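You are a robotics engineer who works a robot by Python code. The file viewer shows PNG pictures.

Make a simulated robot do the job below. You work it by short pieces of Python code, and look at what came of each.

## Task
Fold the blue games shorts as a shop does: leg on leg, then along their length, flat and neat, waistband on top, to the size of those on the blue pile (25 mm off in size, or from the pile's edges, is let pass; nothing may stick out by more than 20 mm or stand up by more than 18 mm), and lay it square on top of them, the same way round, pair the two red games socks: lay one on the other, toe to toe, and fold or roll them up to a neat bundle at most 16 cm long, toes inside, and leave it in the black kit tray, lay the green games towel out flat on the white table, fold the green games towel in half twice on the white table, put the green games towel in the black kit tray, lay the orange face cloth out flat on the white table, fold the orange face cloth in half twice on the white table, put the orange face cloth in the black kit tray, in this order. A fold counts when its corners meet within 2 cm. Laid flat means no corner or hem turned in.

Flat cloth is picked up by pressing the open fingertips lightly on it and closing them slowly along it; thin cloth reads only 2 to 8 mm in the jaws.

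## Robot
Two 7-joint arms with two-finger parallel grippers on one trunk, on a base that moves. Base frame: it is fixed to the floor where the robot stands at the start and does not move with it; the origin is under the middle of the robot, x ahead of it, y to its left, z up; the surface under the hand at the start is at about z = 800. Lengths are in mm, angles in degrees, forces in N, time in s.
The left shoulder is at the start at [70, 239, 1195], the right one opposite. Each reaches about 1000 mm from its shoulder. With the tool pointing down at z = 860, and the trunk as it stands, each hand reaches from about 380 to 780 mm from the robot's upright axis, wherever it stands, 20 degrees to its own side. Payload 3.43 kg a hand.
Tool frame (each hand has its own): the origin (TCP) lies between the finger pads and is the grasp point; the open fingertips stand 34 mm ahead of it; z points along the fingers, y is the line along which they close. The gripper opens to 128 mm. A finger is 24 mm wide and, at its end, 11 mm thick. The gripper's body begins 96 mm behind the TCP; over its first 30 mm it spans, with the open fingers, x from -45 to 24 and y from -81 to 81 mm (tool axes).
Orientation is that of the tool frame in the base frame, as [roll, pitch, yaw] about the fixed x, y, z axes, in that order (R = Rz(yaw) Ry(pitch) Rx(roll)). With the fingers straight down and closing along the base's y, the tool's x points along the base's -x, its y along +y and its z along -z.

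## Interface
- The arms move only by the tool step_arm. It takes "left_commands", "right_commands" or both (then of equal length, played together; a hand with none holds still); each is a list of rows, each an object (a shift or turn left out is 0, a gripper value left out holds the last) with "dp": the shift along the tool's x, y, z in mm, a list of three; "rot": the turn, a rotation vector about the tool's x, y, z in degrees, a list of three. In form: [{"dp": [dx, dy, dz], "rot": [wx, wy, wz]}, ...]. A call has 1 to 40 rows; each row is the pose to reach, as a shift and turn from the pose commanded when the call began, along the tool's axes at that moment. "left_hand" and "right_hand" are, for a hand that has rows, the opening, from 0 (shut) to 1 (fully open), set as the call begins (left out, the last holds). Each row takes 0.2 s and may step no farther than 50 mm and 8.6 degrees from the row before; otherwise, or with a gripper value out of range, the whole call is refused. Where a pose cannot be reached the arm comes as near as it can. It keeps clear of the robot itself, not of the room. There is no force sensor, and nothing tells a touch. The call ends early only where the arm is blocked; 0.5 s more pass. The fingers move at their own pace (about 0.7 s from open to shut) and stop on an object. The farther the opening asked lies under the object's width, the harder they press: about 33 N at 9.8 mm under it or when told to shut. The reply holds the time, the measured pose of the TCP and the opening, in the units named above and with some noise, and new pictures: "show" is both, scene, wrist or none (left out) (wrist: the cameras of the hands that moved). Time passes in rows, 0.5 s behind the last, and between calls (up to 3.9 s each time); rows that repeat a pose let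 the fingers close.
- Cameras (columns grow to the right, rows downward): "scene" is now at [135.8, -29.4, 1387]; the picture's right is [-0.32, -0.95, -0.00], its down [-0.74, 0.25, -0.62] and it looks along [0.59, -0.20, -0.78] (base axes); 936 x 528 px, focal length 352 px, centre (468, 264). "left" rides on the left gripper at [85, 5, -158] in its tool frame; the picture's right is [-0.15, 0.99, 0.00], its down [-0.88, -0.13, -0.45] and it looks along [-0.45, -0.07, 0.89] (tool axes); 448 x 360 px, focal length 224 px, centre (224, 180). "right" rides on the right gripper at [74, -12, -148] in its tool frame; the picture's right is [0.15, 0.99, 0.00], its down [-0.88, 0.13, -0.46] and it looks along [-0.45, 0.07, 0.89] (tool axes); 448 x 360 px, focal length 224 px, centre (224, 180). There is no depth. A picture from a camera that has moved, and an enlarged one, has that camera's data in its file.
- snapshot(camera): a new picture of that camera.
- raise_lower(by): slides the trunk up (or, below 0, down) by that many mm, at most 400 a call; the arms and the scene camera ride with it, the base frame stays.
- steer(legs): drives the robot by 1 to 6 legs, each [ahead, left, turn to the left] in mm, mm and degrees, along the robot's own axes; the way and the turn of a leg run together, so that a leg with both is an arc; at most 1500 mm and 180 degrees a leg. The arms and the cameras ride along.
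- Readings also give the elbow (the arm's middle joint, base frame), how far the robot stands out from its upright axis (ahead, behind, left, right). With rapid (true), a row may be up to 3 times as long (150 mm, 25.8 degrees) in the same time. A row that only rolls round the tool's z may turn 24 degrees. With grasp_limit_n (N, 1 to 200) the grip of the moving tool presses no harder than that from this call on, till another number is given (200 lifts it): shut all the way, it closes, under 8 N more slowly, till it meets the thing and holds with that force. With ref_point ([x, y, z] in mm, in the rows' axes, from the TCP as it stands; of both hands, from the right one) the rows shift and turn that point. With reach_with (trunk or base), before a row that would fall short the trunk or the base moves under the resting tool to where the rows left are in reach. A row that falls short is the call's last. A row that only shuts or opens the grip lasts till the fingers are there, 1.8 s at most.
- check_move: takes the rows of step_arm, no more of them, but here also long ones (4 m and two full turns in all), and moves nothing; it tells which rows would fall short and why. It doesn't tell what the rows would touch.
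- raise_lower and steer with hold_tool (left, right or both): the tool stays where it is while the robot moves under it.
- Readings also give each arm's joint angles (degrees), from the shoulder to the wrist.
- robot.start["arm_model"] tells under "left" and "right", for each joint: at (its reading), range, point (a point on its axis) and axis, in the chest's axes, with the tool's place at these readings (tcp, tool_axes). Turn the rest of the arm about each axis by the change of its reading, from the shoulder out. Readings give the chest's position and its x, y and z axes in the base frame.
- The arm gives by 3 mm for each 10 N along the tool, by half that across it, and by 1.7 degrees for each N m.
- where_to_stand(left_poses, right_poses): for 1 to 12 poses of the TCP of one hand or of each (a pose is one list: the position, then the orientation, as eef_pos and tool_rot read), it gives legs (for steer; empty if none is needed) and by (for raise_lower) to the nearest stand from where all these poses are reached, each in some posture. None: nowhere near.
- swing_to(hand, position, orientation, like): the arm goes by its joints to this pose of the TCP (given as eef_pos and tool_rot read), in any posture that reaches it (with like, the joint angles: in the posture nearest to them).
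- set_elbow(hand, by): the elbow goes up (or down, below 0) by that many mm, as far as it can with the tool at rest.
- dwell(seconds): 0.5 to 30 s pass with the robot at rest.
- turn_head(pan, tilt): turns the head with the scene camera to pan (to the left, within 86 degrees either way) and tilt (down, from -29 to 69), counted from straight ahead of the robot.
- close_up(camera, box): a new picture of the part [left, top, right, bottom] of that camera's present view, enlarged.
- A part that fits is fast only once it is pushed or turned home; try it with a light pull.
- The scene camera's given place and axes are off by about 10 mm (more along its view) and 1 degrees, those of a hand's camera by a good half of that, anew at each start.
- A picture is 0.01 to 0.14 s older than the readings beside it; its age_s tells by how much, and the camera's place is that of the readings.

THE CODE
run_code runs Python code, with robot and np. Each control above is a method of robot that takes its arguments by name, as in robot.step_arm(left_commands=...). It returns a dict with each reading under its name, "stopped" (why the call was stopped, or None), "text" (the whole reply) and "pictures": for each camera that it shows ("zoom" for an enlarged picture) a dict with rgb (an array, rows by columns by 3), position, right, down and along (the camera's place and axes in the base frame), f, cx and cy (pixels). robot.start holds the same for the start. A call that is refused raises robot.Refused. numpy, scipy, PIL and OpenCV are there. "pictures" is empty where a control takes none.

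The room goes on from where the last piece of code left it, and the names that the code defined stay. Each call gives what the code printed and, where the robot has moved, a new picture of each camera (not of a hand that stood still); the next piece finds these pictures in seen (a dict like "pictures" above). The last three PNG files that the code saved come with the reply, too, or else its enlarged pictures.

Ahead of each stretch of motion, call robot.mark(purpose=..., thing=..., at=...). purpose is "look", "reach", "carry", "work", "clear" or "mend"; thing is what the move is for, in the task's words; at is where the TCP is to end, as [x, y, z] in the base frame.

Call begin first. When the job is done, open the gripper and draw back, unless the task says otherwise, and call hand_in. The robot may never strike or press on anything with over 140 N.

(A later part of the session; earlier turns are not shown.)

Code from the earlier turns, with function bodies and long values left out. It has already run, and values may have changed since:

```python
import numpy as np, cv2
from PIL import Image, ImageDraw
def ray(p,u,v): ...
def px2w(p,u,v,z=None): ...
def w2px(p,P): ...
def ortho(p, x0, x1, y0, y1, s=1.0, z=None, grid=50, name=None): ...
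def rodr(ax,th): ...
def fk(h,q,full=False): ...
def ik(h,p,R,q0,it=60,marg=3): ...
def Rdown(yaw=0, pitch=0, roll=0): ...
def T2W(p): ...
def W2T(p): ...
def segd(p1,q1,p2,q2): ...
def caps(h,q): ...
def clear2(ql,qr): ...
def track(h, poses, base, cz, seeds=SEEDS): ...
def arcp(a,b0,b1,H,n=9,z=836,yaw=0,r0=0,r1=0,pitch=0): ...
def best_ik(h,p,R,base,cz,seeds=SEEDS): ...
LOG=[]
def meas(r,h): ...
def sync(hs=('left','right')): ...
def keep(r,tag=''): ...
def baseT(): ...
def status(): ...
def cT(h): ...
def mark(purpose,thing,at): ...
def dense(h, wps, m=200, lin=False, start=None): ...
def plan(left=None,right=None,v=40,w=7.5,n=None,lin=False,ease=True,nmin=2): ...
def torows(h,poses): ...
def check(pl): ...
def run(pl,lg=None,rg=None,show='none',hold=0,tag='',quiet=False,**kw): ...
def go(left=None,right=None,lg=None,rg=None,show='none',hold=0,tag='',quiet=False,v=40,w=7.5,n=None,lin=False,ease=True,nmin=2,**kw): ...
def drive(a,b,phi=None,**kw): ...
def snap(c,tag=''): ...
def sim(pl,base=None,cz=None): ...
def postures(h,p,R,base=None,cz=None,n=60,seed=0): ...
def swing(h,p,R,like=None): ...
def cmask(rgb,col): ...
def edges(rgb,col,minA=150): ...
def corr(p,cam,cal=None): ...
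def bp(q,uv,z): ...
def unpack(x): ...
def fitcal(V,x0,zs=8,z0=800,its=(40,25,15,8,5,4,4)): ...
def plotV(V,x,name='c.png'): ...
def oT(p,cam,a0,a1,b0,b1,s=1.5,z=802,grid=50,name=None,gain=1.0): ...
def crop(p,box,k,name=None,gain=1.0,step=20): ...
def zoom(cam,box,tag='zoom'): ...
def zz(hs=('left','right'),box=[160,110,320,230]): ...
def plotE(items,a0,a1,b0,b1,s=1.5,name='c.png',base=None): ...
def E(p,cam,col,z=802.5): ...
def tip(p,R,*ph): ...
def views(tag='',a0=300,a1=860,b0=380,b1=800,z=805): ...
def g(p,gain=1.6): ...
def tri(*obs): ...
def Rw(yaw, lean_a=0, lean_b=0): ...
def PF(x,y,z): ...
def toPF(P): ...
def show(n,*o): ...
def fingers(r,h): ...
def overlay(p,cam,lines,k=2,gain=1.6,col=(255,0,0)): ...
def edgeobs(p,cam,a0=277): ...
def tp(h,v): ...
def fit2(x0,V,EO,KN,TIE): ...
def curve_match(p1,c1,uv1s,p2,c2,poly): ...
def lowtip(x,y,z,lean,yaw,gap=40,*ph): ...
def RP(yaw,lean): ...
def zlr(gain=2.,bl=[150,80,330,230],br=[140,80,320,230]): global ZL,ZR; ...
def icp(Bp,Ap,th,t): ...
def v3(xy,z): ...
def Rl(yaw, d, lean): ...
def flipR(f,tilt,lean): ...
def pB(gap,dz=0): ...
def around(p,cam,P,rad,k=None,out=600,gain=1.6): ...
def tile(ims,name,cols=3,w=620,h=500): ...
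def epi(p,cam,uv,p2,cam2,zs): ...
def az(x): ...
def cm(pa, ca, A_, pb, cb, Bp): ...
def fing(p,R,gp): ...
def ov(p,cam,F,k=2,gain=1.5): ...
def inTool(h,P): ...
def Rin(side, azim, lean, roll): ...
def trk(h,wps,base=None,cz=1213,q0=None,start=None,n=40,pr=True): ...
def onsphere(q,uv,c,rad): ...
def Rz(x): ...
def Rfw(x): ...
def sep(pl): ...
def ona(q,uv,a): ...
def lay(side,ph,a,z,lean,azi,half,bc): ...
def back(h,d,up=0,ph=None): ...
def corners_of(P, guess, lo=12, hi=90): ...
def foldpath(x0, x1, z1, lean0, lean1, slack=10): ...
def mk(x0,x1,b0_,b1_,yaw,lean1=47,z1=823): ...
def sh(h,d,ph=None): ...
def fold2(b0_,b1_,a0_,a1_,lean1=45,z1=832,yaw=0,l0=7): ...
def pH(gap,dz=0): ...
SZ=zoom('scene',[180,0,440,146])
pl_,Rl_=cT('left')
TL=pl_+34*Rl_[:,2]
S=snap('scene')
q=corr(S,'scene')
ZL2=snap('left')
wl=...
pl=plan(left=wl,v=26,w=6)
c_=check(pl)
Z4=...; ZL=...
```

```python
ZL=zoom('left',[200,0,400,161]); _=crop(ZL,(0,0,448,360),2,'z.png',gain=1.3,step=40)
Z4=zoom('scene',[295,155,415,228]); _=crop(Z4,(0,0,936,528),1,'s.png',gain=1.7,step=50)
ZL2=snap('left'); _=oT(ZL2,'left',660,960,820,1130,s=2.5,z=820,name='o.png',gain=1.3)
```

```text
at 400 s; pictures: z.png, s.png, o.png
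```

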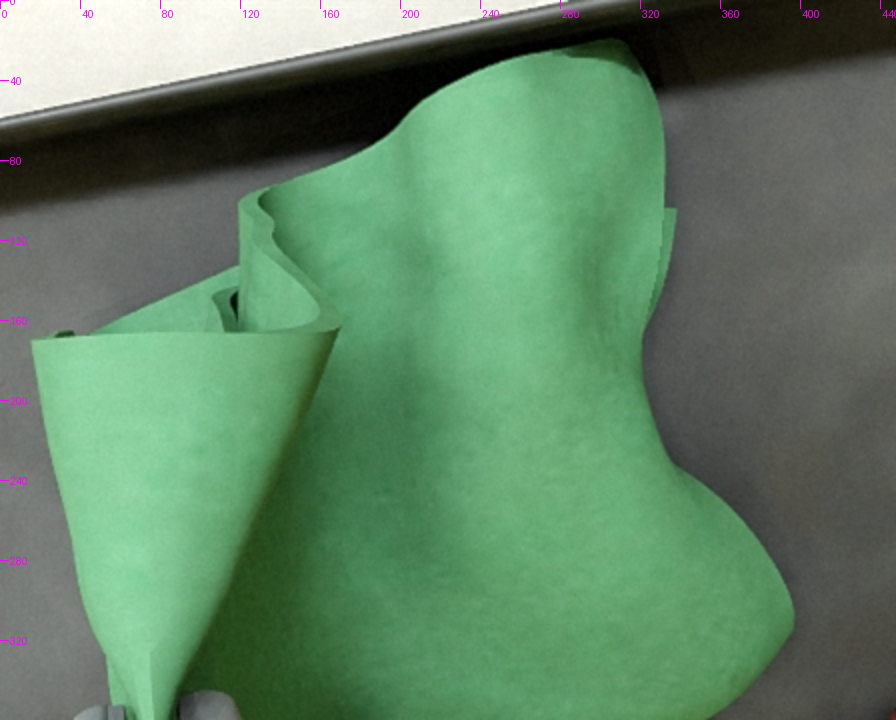

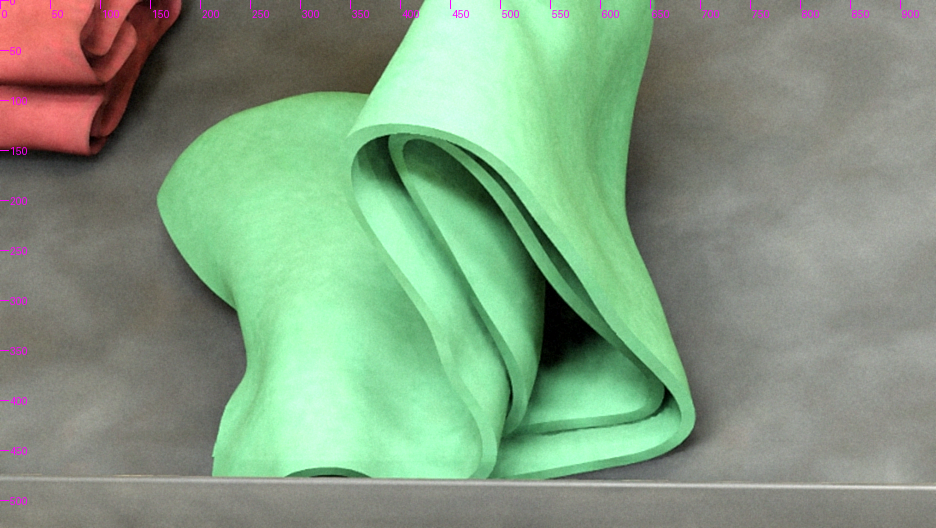

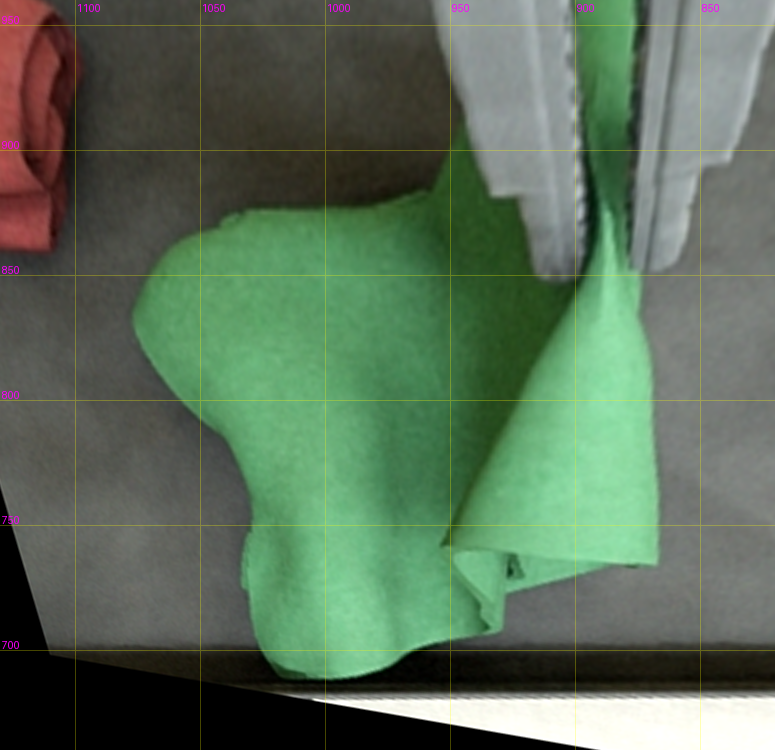

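```python
status()
ps=snap('scene'); pl_=snap('left')
from PIL import Image
Image.fromarray(ps['rgb']).resize((1872,1056),Image.LANCZOS).save('s.png')
Image.fromarray(pl_['rgb']).resize((896,720),Image.LANCZOS).save('l.png')
```

```text
left T [800.3 928.4 978.2] err [-0.4  0.2  0.3] rot err 0.2 gap 9.2 q [ 78.  34. -76.  68.  88. -82.  32.] elbow [ 475.5 1136.2 1199. ]
right T [491.6 200.9 990.9] err [-0.   0.5  0.2] rot err 0.0 gap 37.8 q [ 35.  95. -48. 132.  69. -62.  15.] elbow [ 135.6   10.3 1290. ]
t 400.0 base [ 45.4 677.5   0.9] chest z 1268.2 stopped None
at 400 s; pictures: s.png, l.png
```

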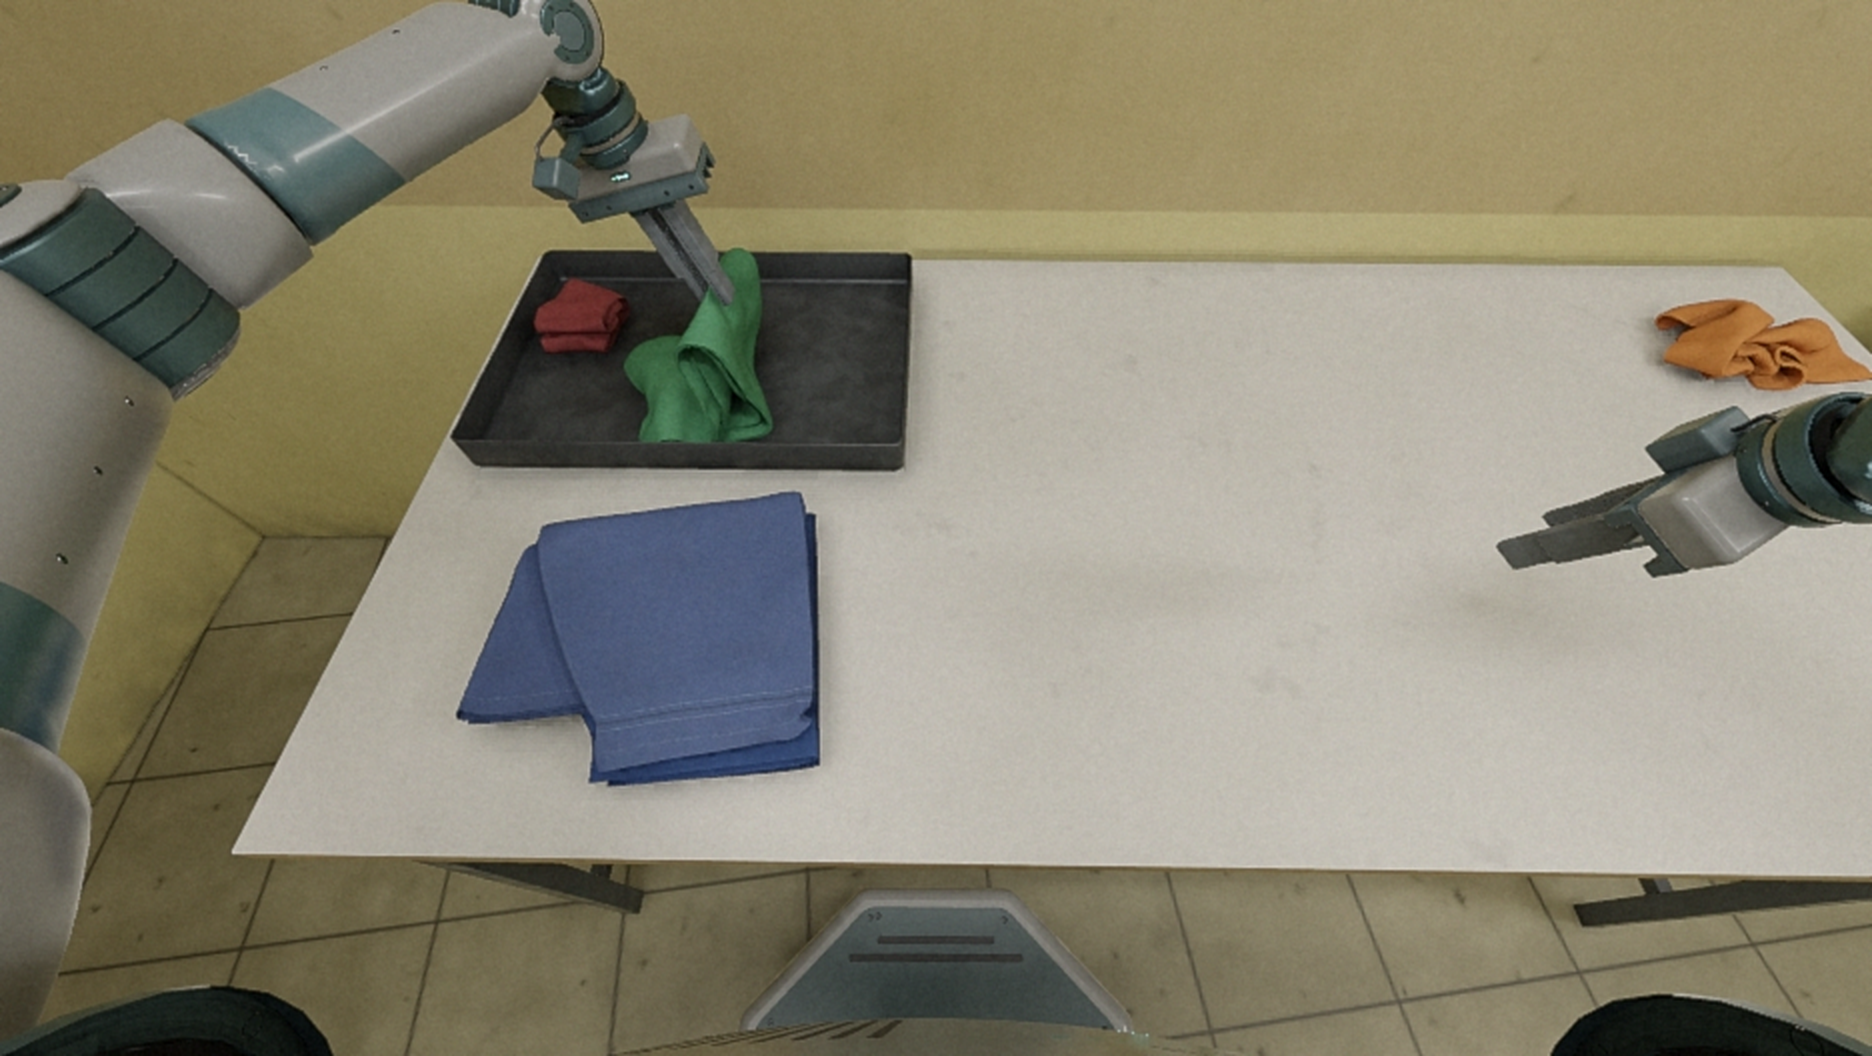

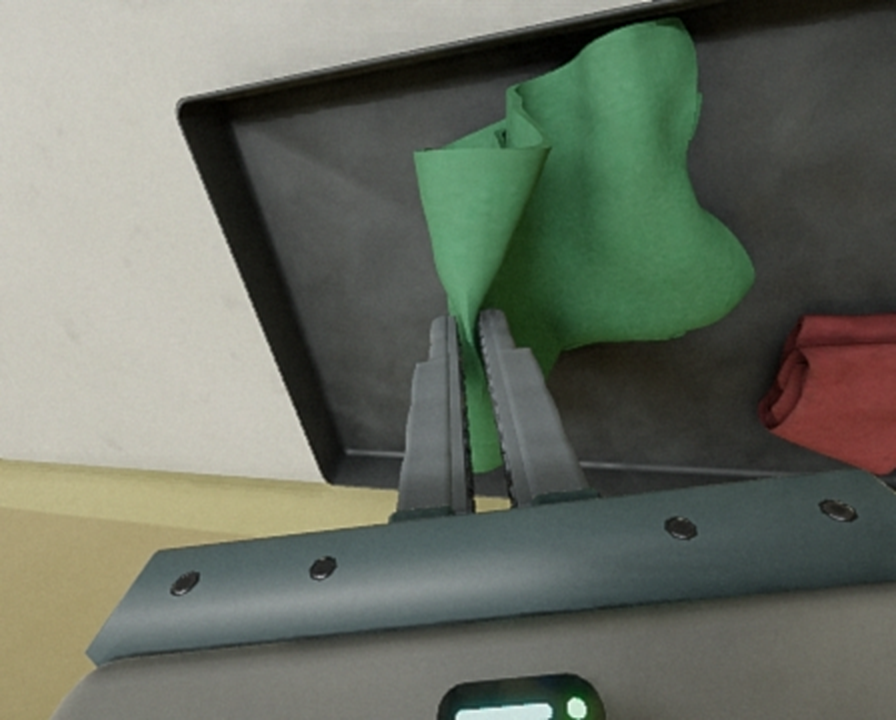

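```python
z1=zoom('scene',[290,110,420,240]); z2=zoom('left',[190,0,400,190])
print(z1['rgb'].shape,z2['rgb'].shape)
a=crop(z1,(0,0,z1['rgb'].shape[1],z1['rgb'].shape[0]),2,'z1.png',gain=1.6,step=50)
b=crop(z2,(0,0,z2['rgb'].shape[1],z2['rgb'].shape[0]),3,'z2.png',gain=1.3,step=50)
print([ (i,L['cam'],L['tag'],None if L['r'] is None else L['r'].get('time')) for i,L in list(enumerate(LOG))[-24:]])
```

```text
(528, 936, 3) (360, 448, 3)
[(432, 'scene', 'zoom', None), (433, 'left', 'zoom', None), (434, 'scene', 'zoom', None), (435, 'left', 'zoom', None), (436, 'scene', '', 383.1), (437, 'left', 'zoom', None), (438, 'scene', 'zoom', None), (439, 'right', '', 383.1), (440, 'scene', '', 389.5), (441, 'scene', 'drive', 393.4), (442, 'left', 'zoom', None), (443, 'scene', 'zoom', None), (444, 'scene', 'zoom', None), (445, 'scene', '', 393.4), (446, 'left', '', 393.4), (447, 'left', 'zoom', None), (448, 'scene', 'zoom', None), (449, 'left', 'zoom', None), (450, 'scene', 'zoom', None), (451, 'left', '', 400.0), (452, 'scene', '', 400.0), (453, 'left', '', 400.0), (454, 'scene', 'zoom', None), (455, 'left', 'zoom', None)]
at 400 s; pictures: z1.png, z2.png
```

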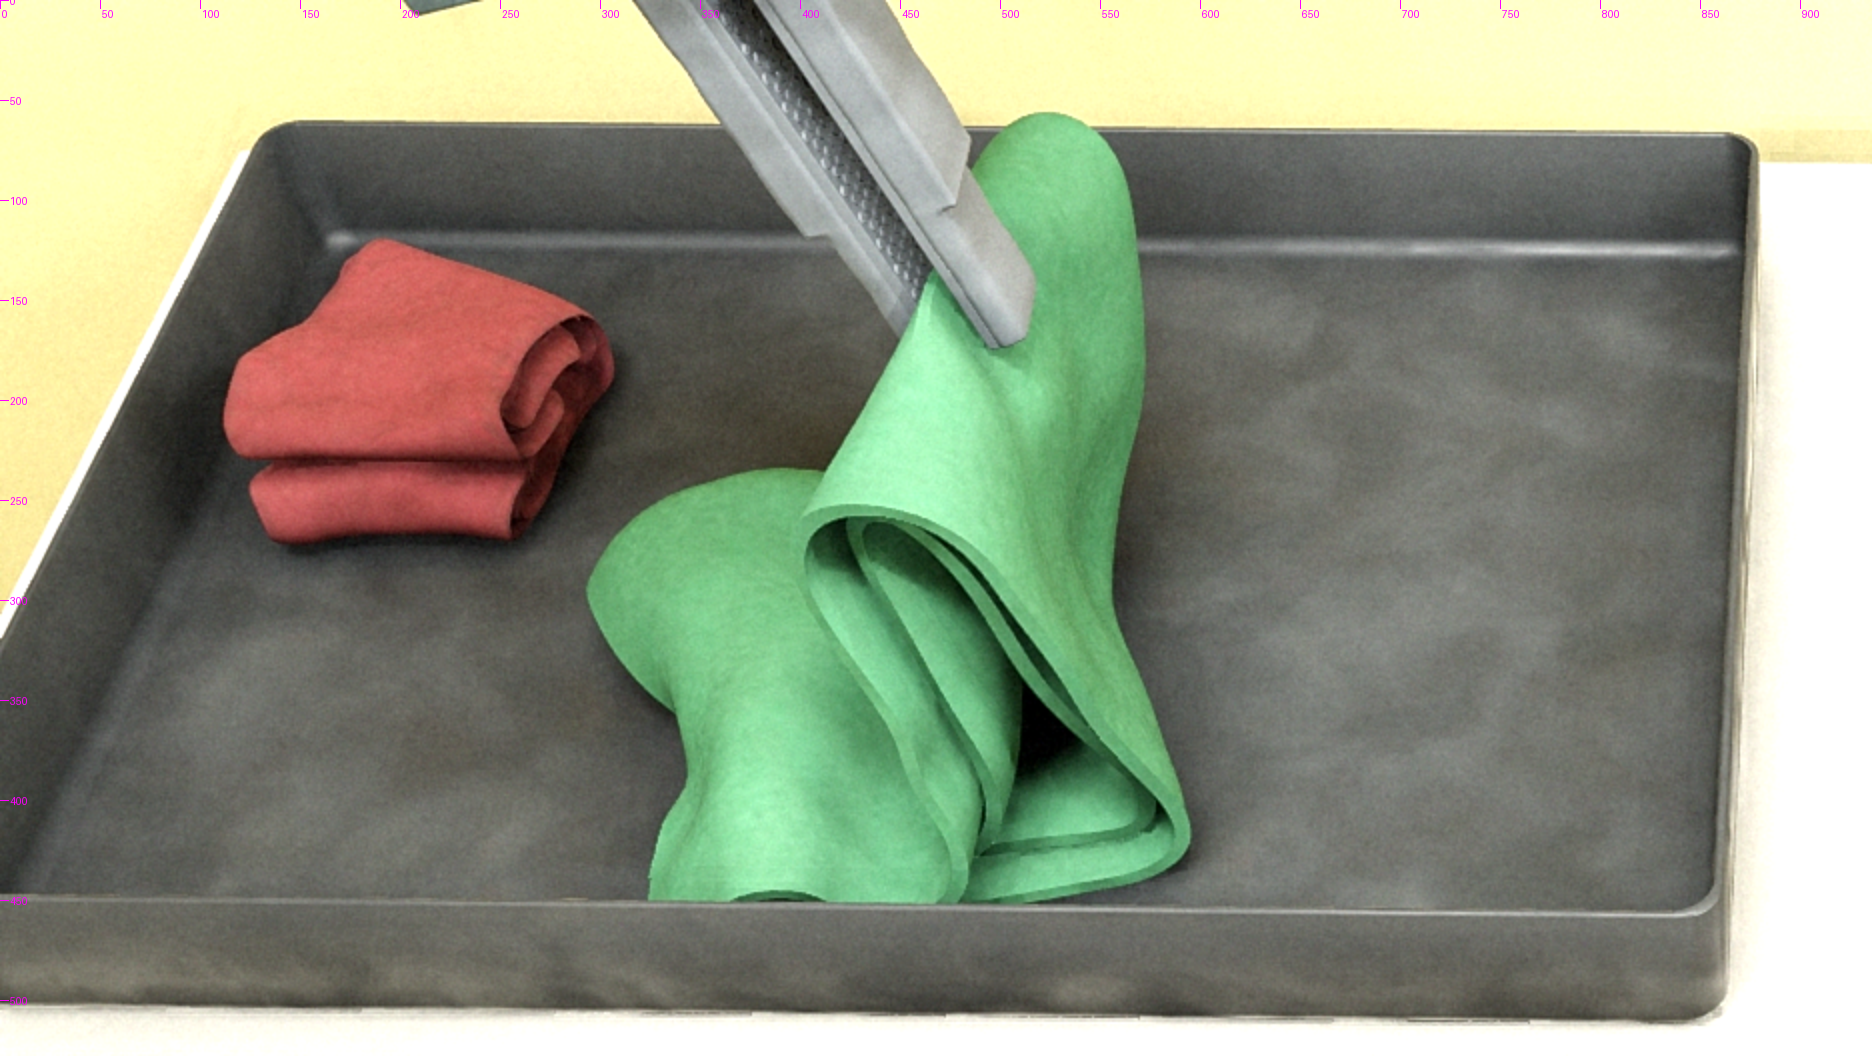

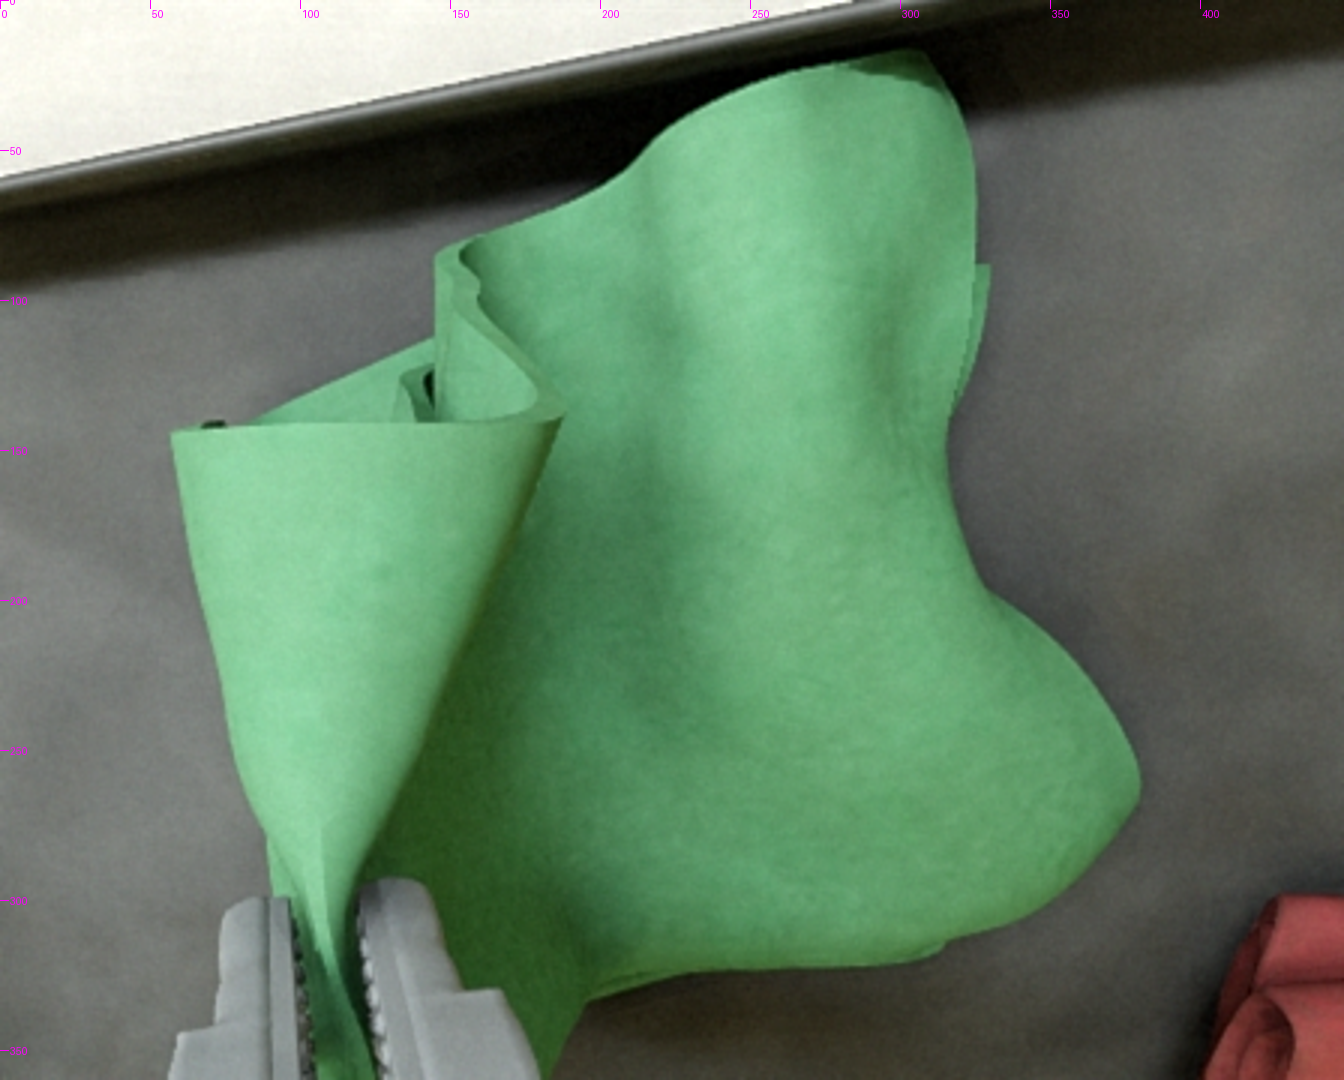

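```python
ims=[LOG[i]['p']['rgb'] for i in (438,443,444,448)]
g=lambda x: np.clip(x.astype(float)*1.4,0,255).astype(np.uint8)
Image.fromarray(np.vstack([np.hstack([g(ims[0]),g(ims[1])]),np.hstack([g(ims[2]),g(ims[3])])])).save('h.png')
ims=[LOG[i]['p']['rgb'] for i in (433,435,437,442,446,439)]
Image.fromarray(np.vstack([np.hstack([g(i) for i in ims[:3]]),np.hstack([g(i) for i in ims[3:]])])).resize((2016,1080)).save('h2.png')
ims=[LOG[i]['p']['rgb'] for i in (432,434,436,440)]
Image.fromarray(np.vstack([np.hstack([g(ims[0]),g(ims[1])]),np.hstack([g(ims[2]),g(ims[3])])])).save('h3.png')
```

```text
at 400 s; pictures: h.png, h3.png
```

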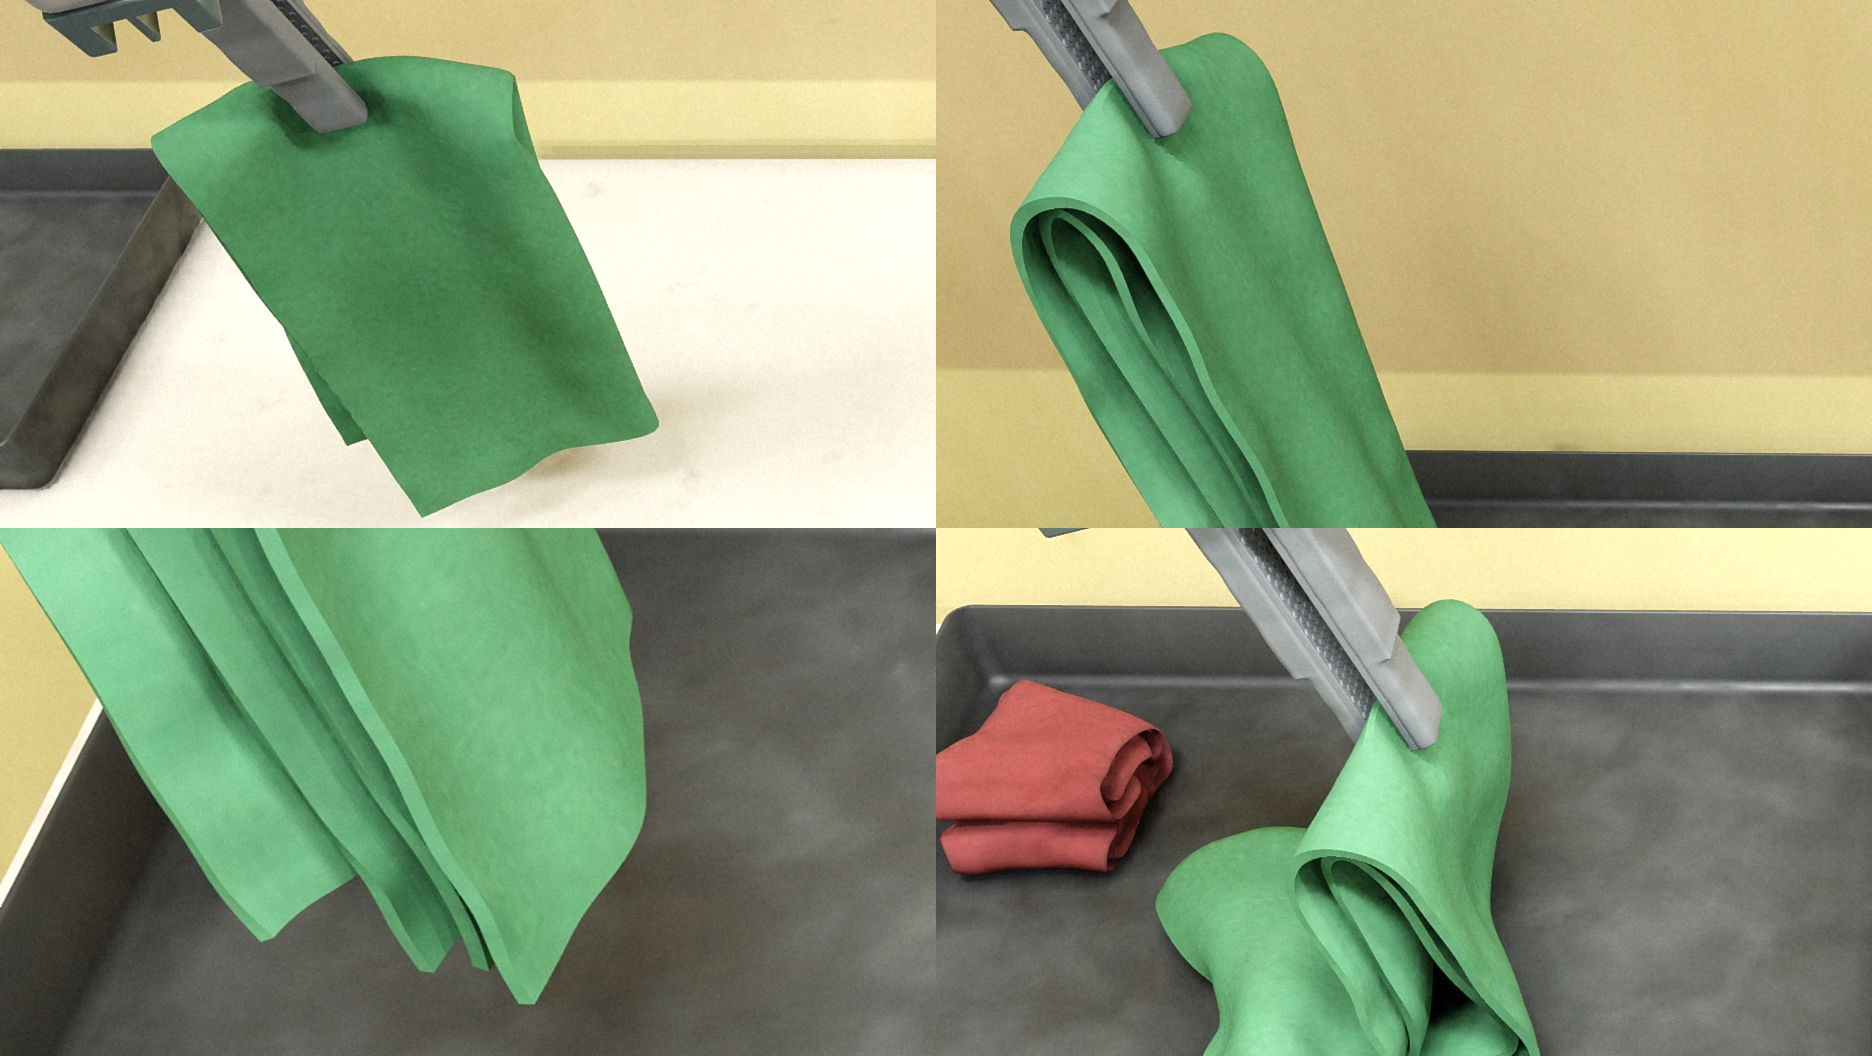

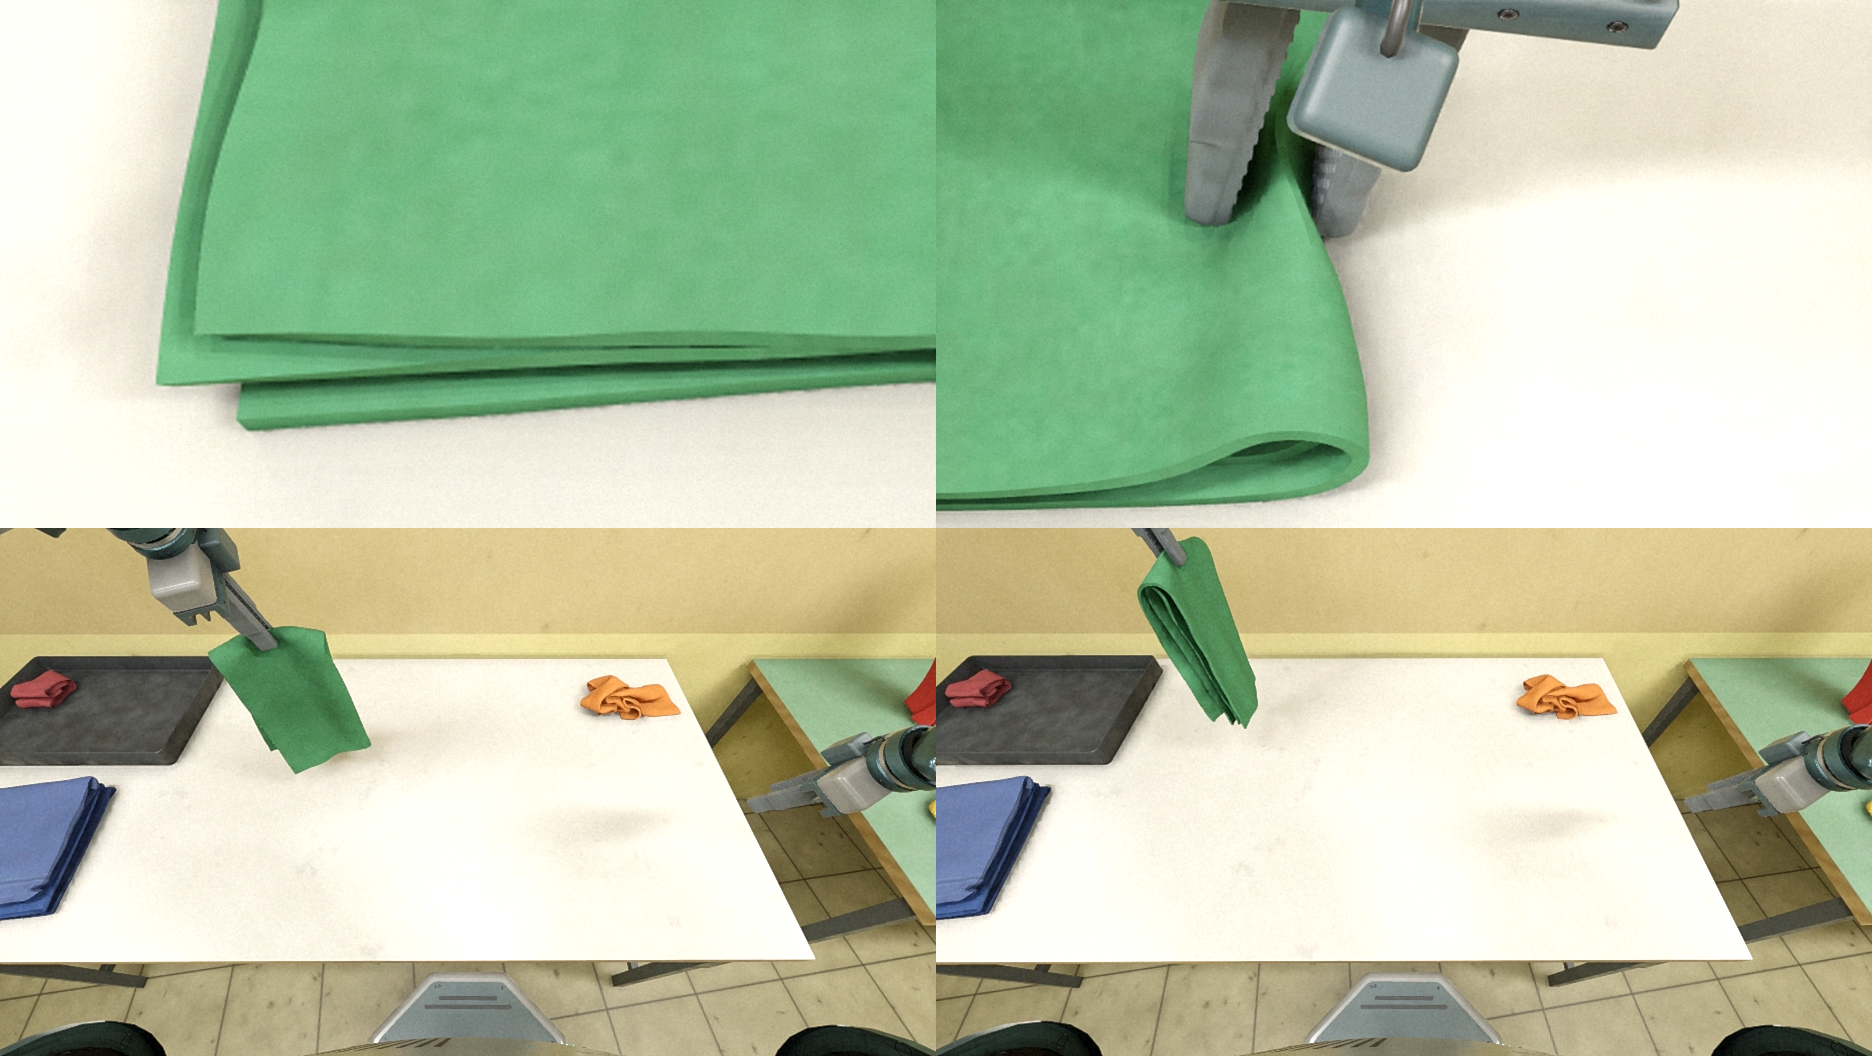

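```python
for u1,u2 in [((293,295),(380,260)),((335,355),(330,195)),((343,390),(315,150)),((385,445),(250,25)),((402,275),(187,140)),((595,420),(72,140)),((480,440),(147,87))]:
    X,e=tri((z1,'scene',u1),(z2,'left',u2)); print(u1,u2,X.round(0),round(e,1))
for uv in [(330,90),(315,315),(310,20),(380,260),(195,335)]:
    print(uv,[bp(corr(z2,'left'),np.array([uv],float),z)[0].round(0) for z in (808,820,835)])
z3=zoom('left',[300,0,370,75]); z4=zoom('left',[310,90,390,175]); z5=zoom('scene',[305,160,350,228])
Image.fromarray(np.hstack([crop(z3,(0,0,448,360),2,gain=1.5,step=50),crop(z4,(0,0,448,360),2,gain=1.5,step=50)])).save('z2.png')
crop(z5,(0,0,936,528),2,'z1.png',gain=1.7,step=50);
```

```text
(293, 295) (380, 260) [ 828. 1076.  824.] 0.4
(335, 355) (330, 195) [ 785. 1042.  818.] 0.1
(343, 390) (315, 150) [ 757. 1030.  818.] 0.2
(385, 445) (250, 25) [691. 985. 846.] 2.8
(402, 275) (187, 140) [730. 957. 933.] 2.1
(595, 420) (72, 140) [733. 879. 822.] 0.3
(480, 440) (147, 87) [708. 935. 834.] 2.3
(330, 90) [array([ 727., 1036.,  808.]), array([ 726., 1034.,  820.]), array([ 725., 1030.,  835.])]
(315, 315) [array([ 878., 1046.,  808.]), array([ 871., 1043.,  820.]), array([ 863., 1039.,  835.])]
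(310, 20) [array([ 691., 1022.,  808.]), array([ 691., 1020.,  820.]), array([ 692., 1017.,  835.])]
(380, 260) [array([ 835., 1082.,  808.]), array([ 830., 1077.,  820.]), array([ 824., 1072.,  835.])]
(195, 335) [array([895., 956., 808.]), array([888., 957., 820.]), array([879., 957., 835.])]
at 400 s; pictures: z2.png, z1.png
```

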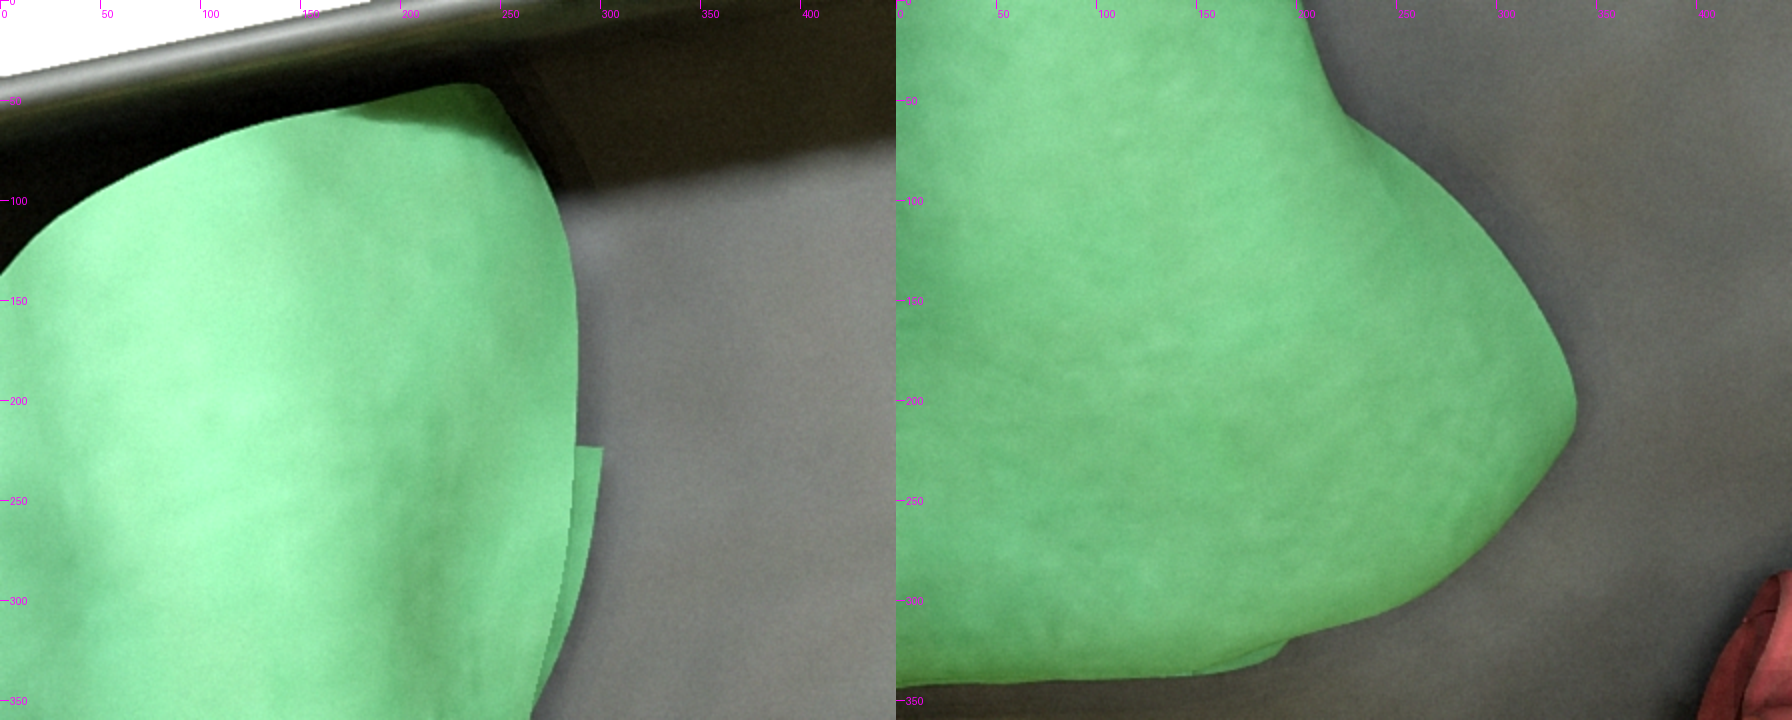

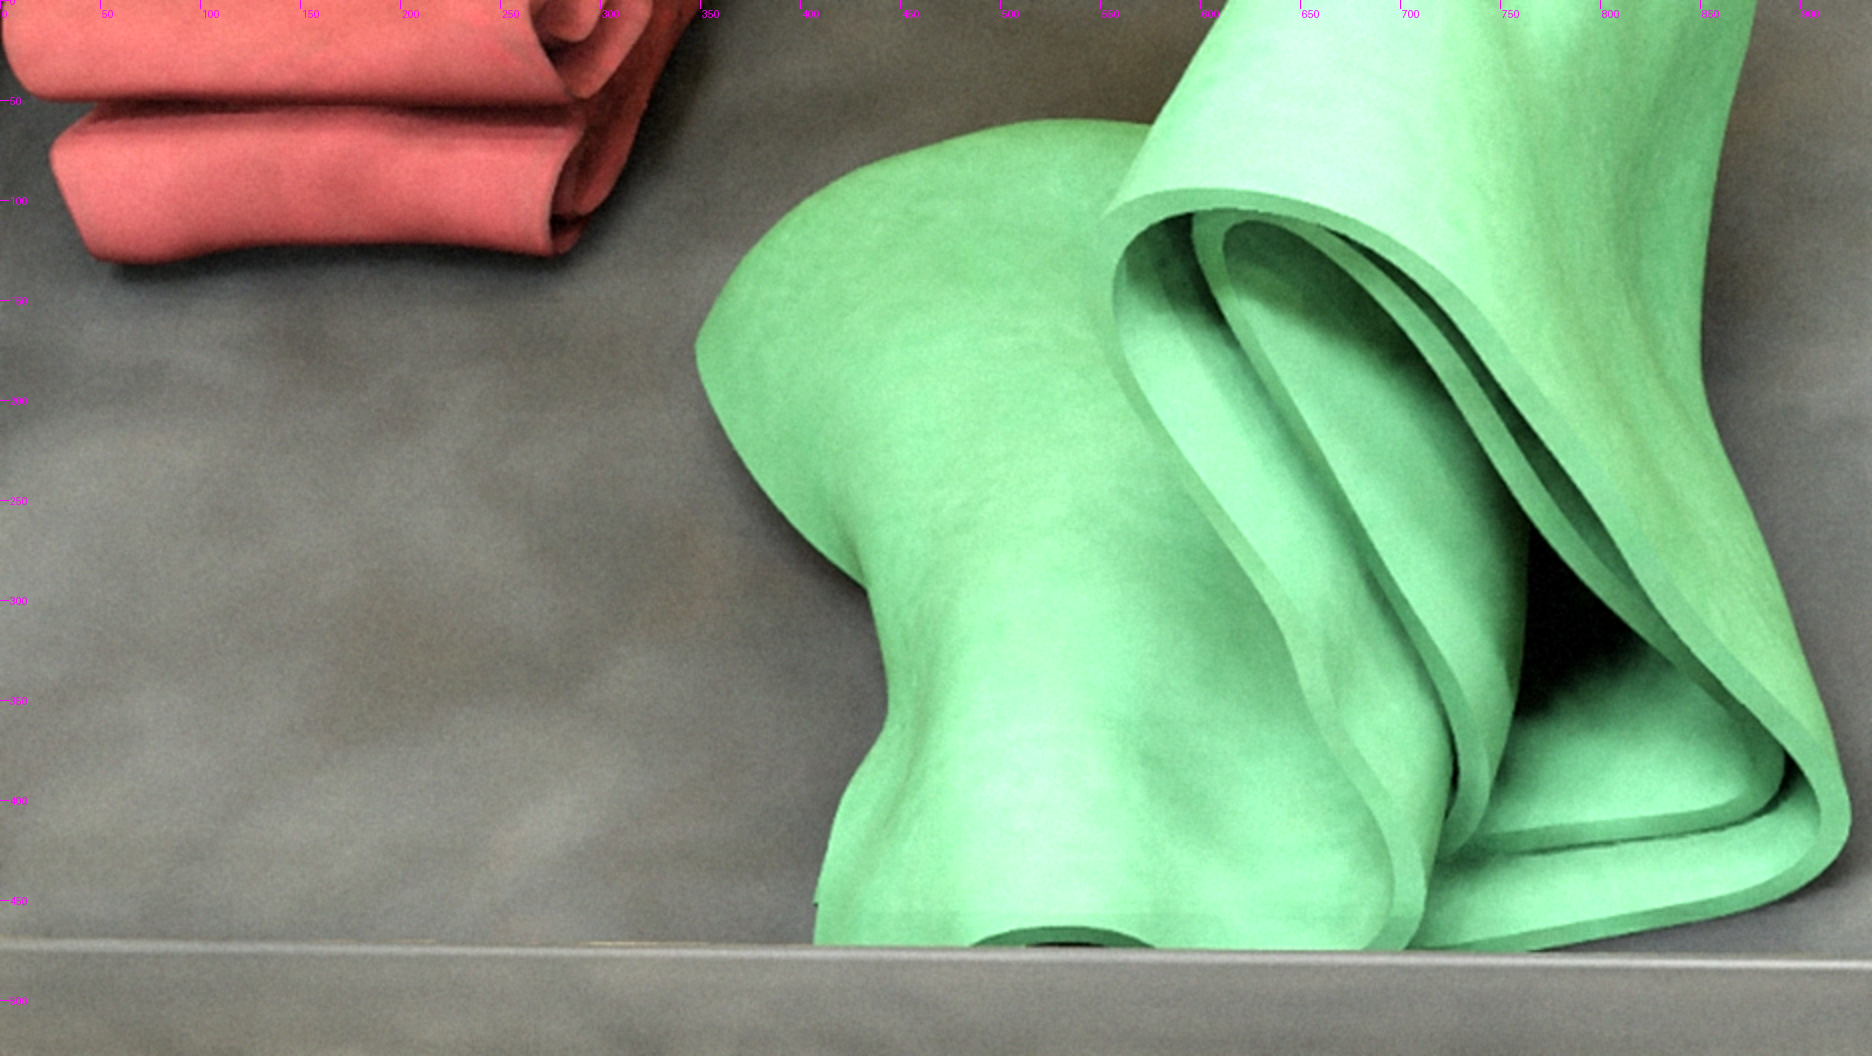

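```python
ims=[LOG[i]['p']['rgb'] for i in (442,446)]
print([LOG[i]['p']['rgb'].shape for i in (433,435,437,442,446,439)])
Image.fromarray(np.hstack([crop(LOG[i]['p'],(0,0,448,360),2,gain=1.4,step=40) for i in (442,446)])).save('h.png')
Image.fromarray(np.hstack([crop(LOG[i]['p'],(0,0,448,360),2,gain=1.4,step=40) for i in (437,435)])).save('h2.png')
r=LOG[446]['r']; print(W2T(r['left_eef_pos']))
```

```text
[(360, 448, 3), (360, 448, 3), (360, 448, 3), (360, 448, 3), (360, 448, 3), (360, 448, 3)]
[ 763.2 1038.9 1219.1]
at 400 s; pictures: h.png, h2.png
```

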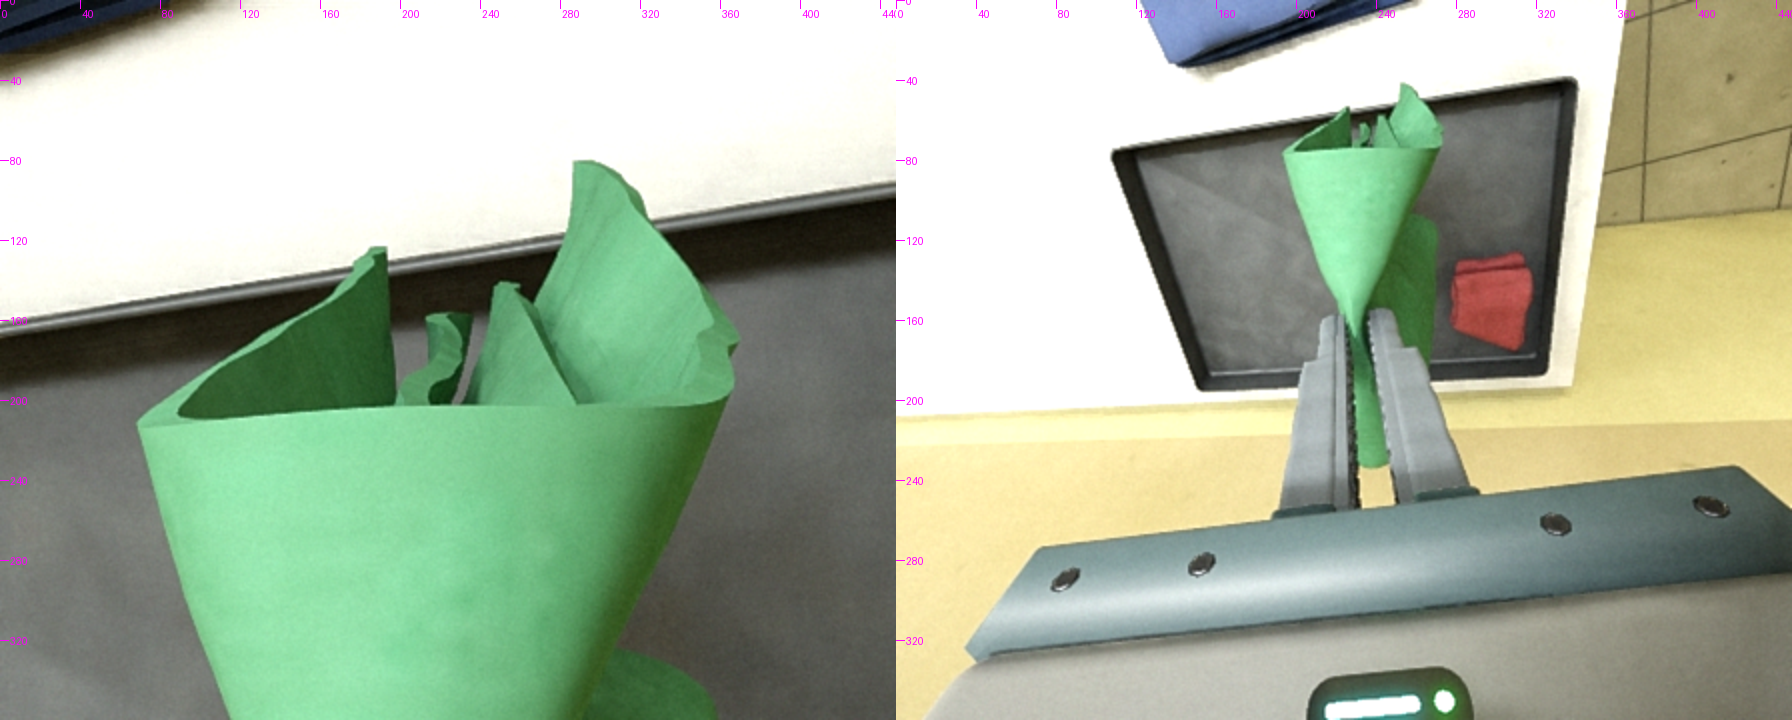

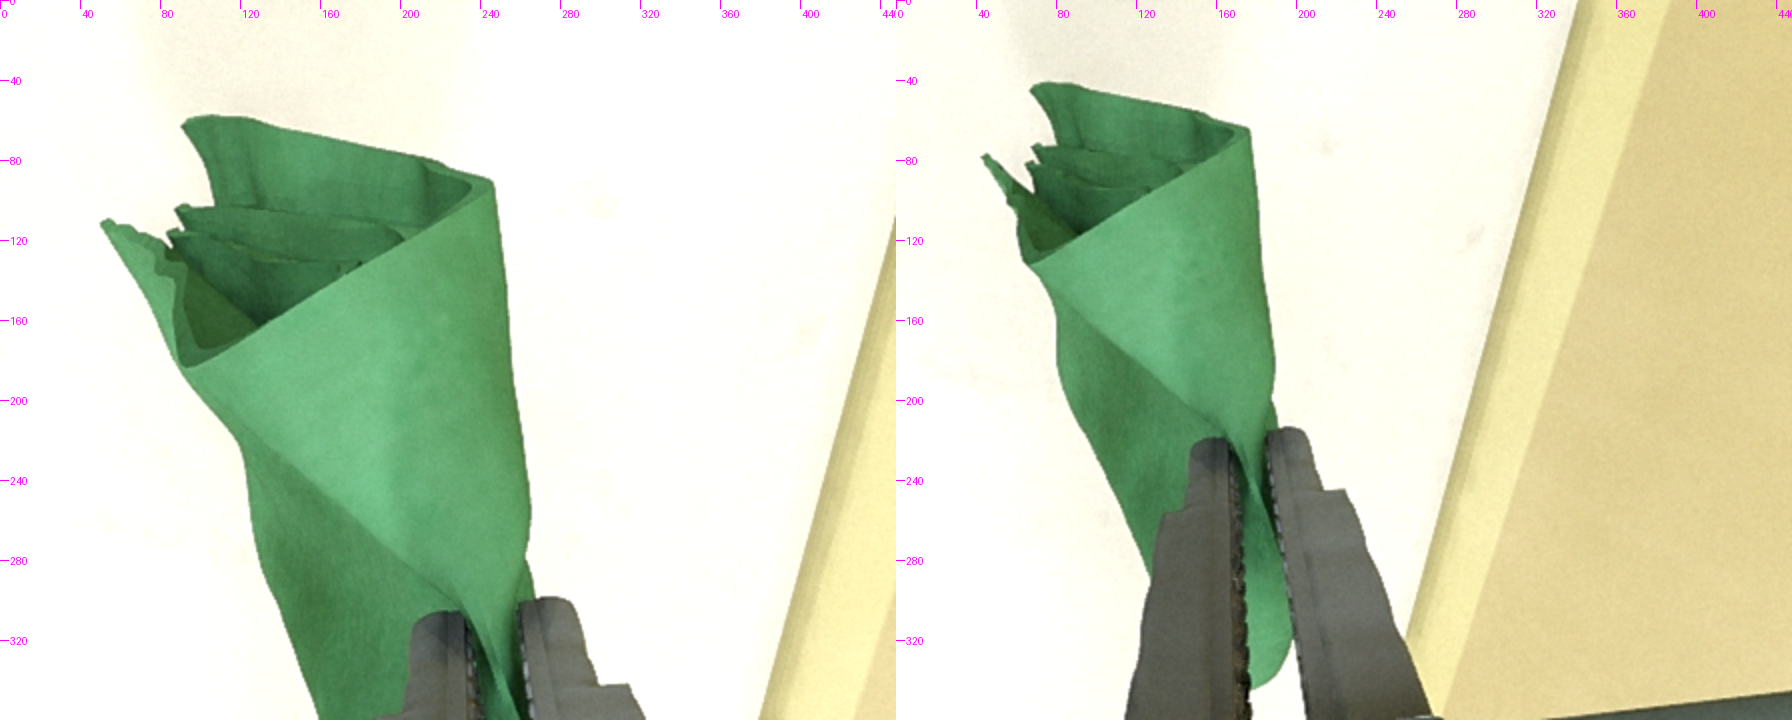

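```python
wp=[tip((812,945,1030),Rw(0,6,-8)),tip((820,1000,1108),Rw(0,8,0)),tip((822,1066,1122),Rw(0,8,5))]
pl=plan(left=wp,v=26); print(len(pl['left'])); c_=check(pl)
if 'every row' in c_['text']:
    mark('mend','green games towel',wp[-1][0]); run(pl)
    z1=zoom('scene',[215,20,435,230]); z2=zoom('left',[180,20,300,170])
    crop(z1,(0,0,936,528),2,'z1.png',gain=1.5,step=50); crop(z2,(0,0,448,360),3,'z2.png',gain=1.3,step=40)
```

```text
13
every row is in reach
left T [ 817.1 1063.2 1155.1] err [-0.2  0.1 -0.4] rot err 0.3 gap 8.6 q [ 96.  37. -80.  62.  79. -99.  23.] elbow [ 469.1 1153.  1309. ]
right T [491.6 201.2 991.1] err [-0.1  0.9  0.4] rot err 0.0 gap 37.8 q [ 35.  95. -48. 132.  70. -62.  14.] elbow [ 135.6   10.3 1289. ]
t 403.3 base [ 45.4 677.5   0.9] chest z 1266.9 stopped None
at 404 s; pictures: scene, left, z1.png, z2.png
```

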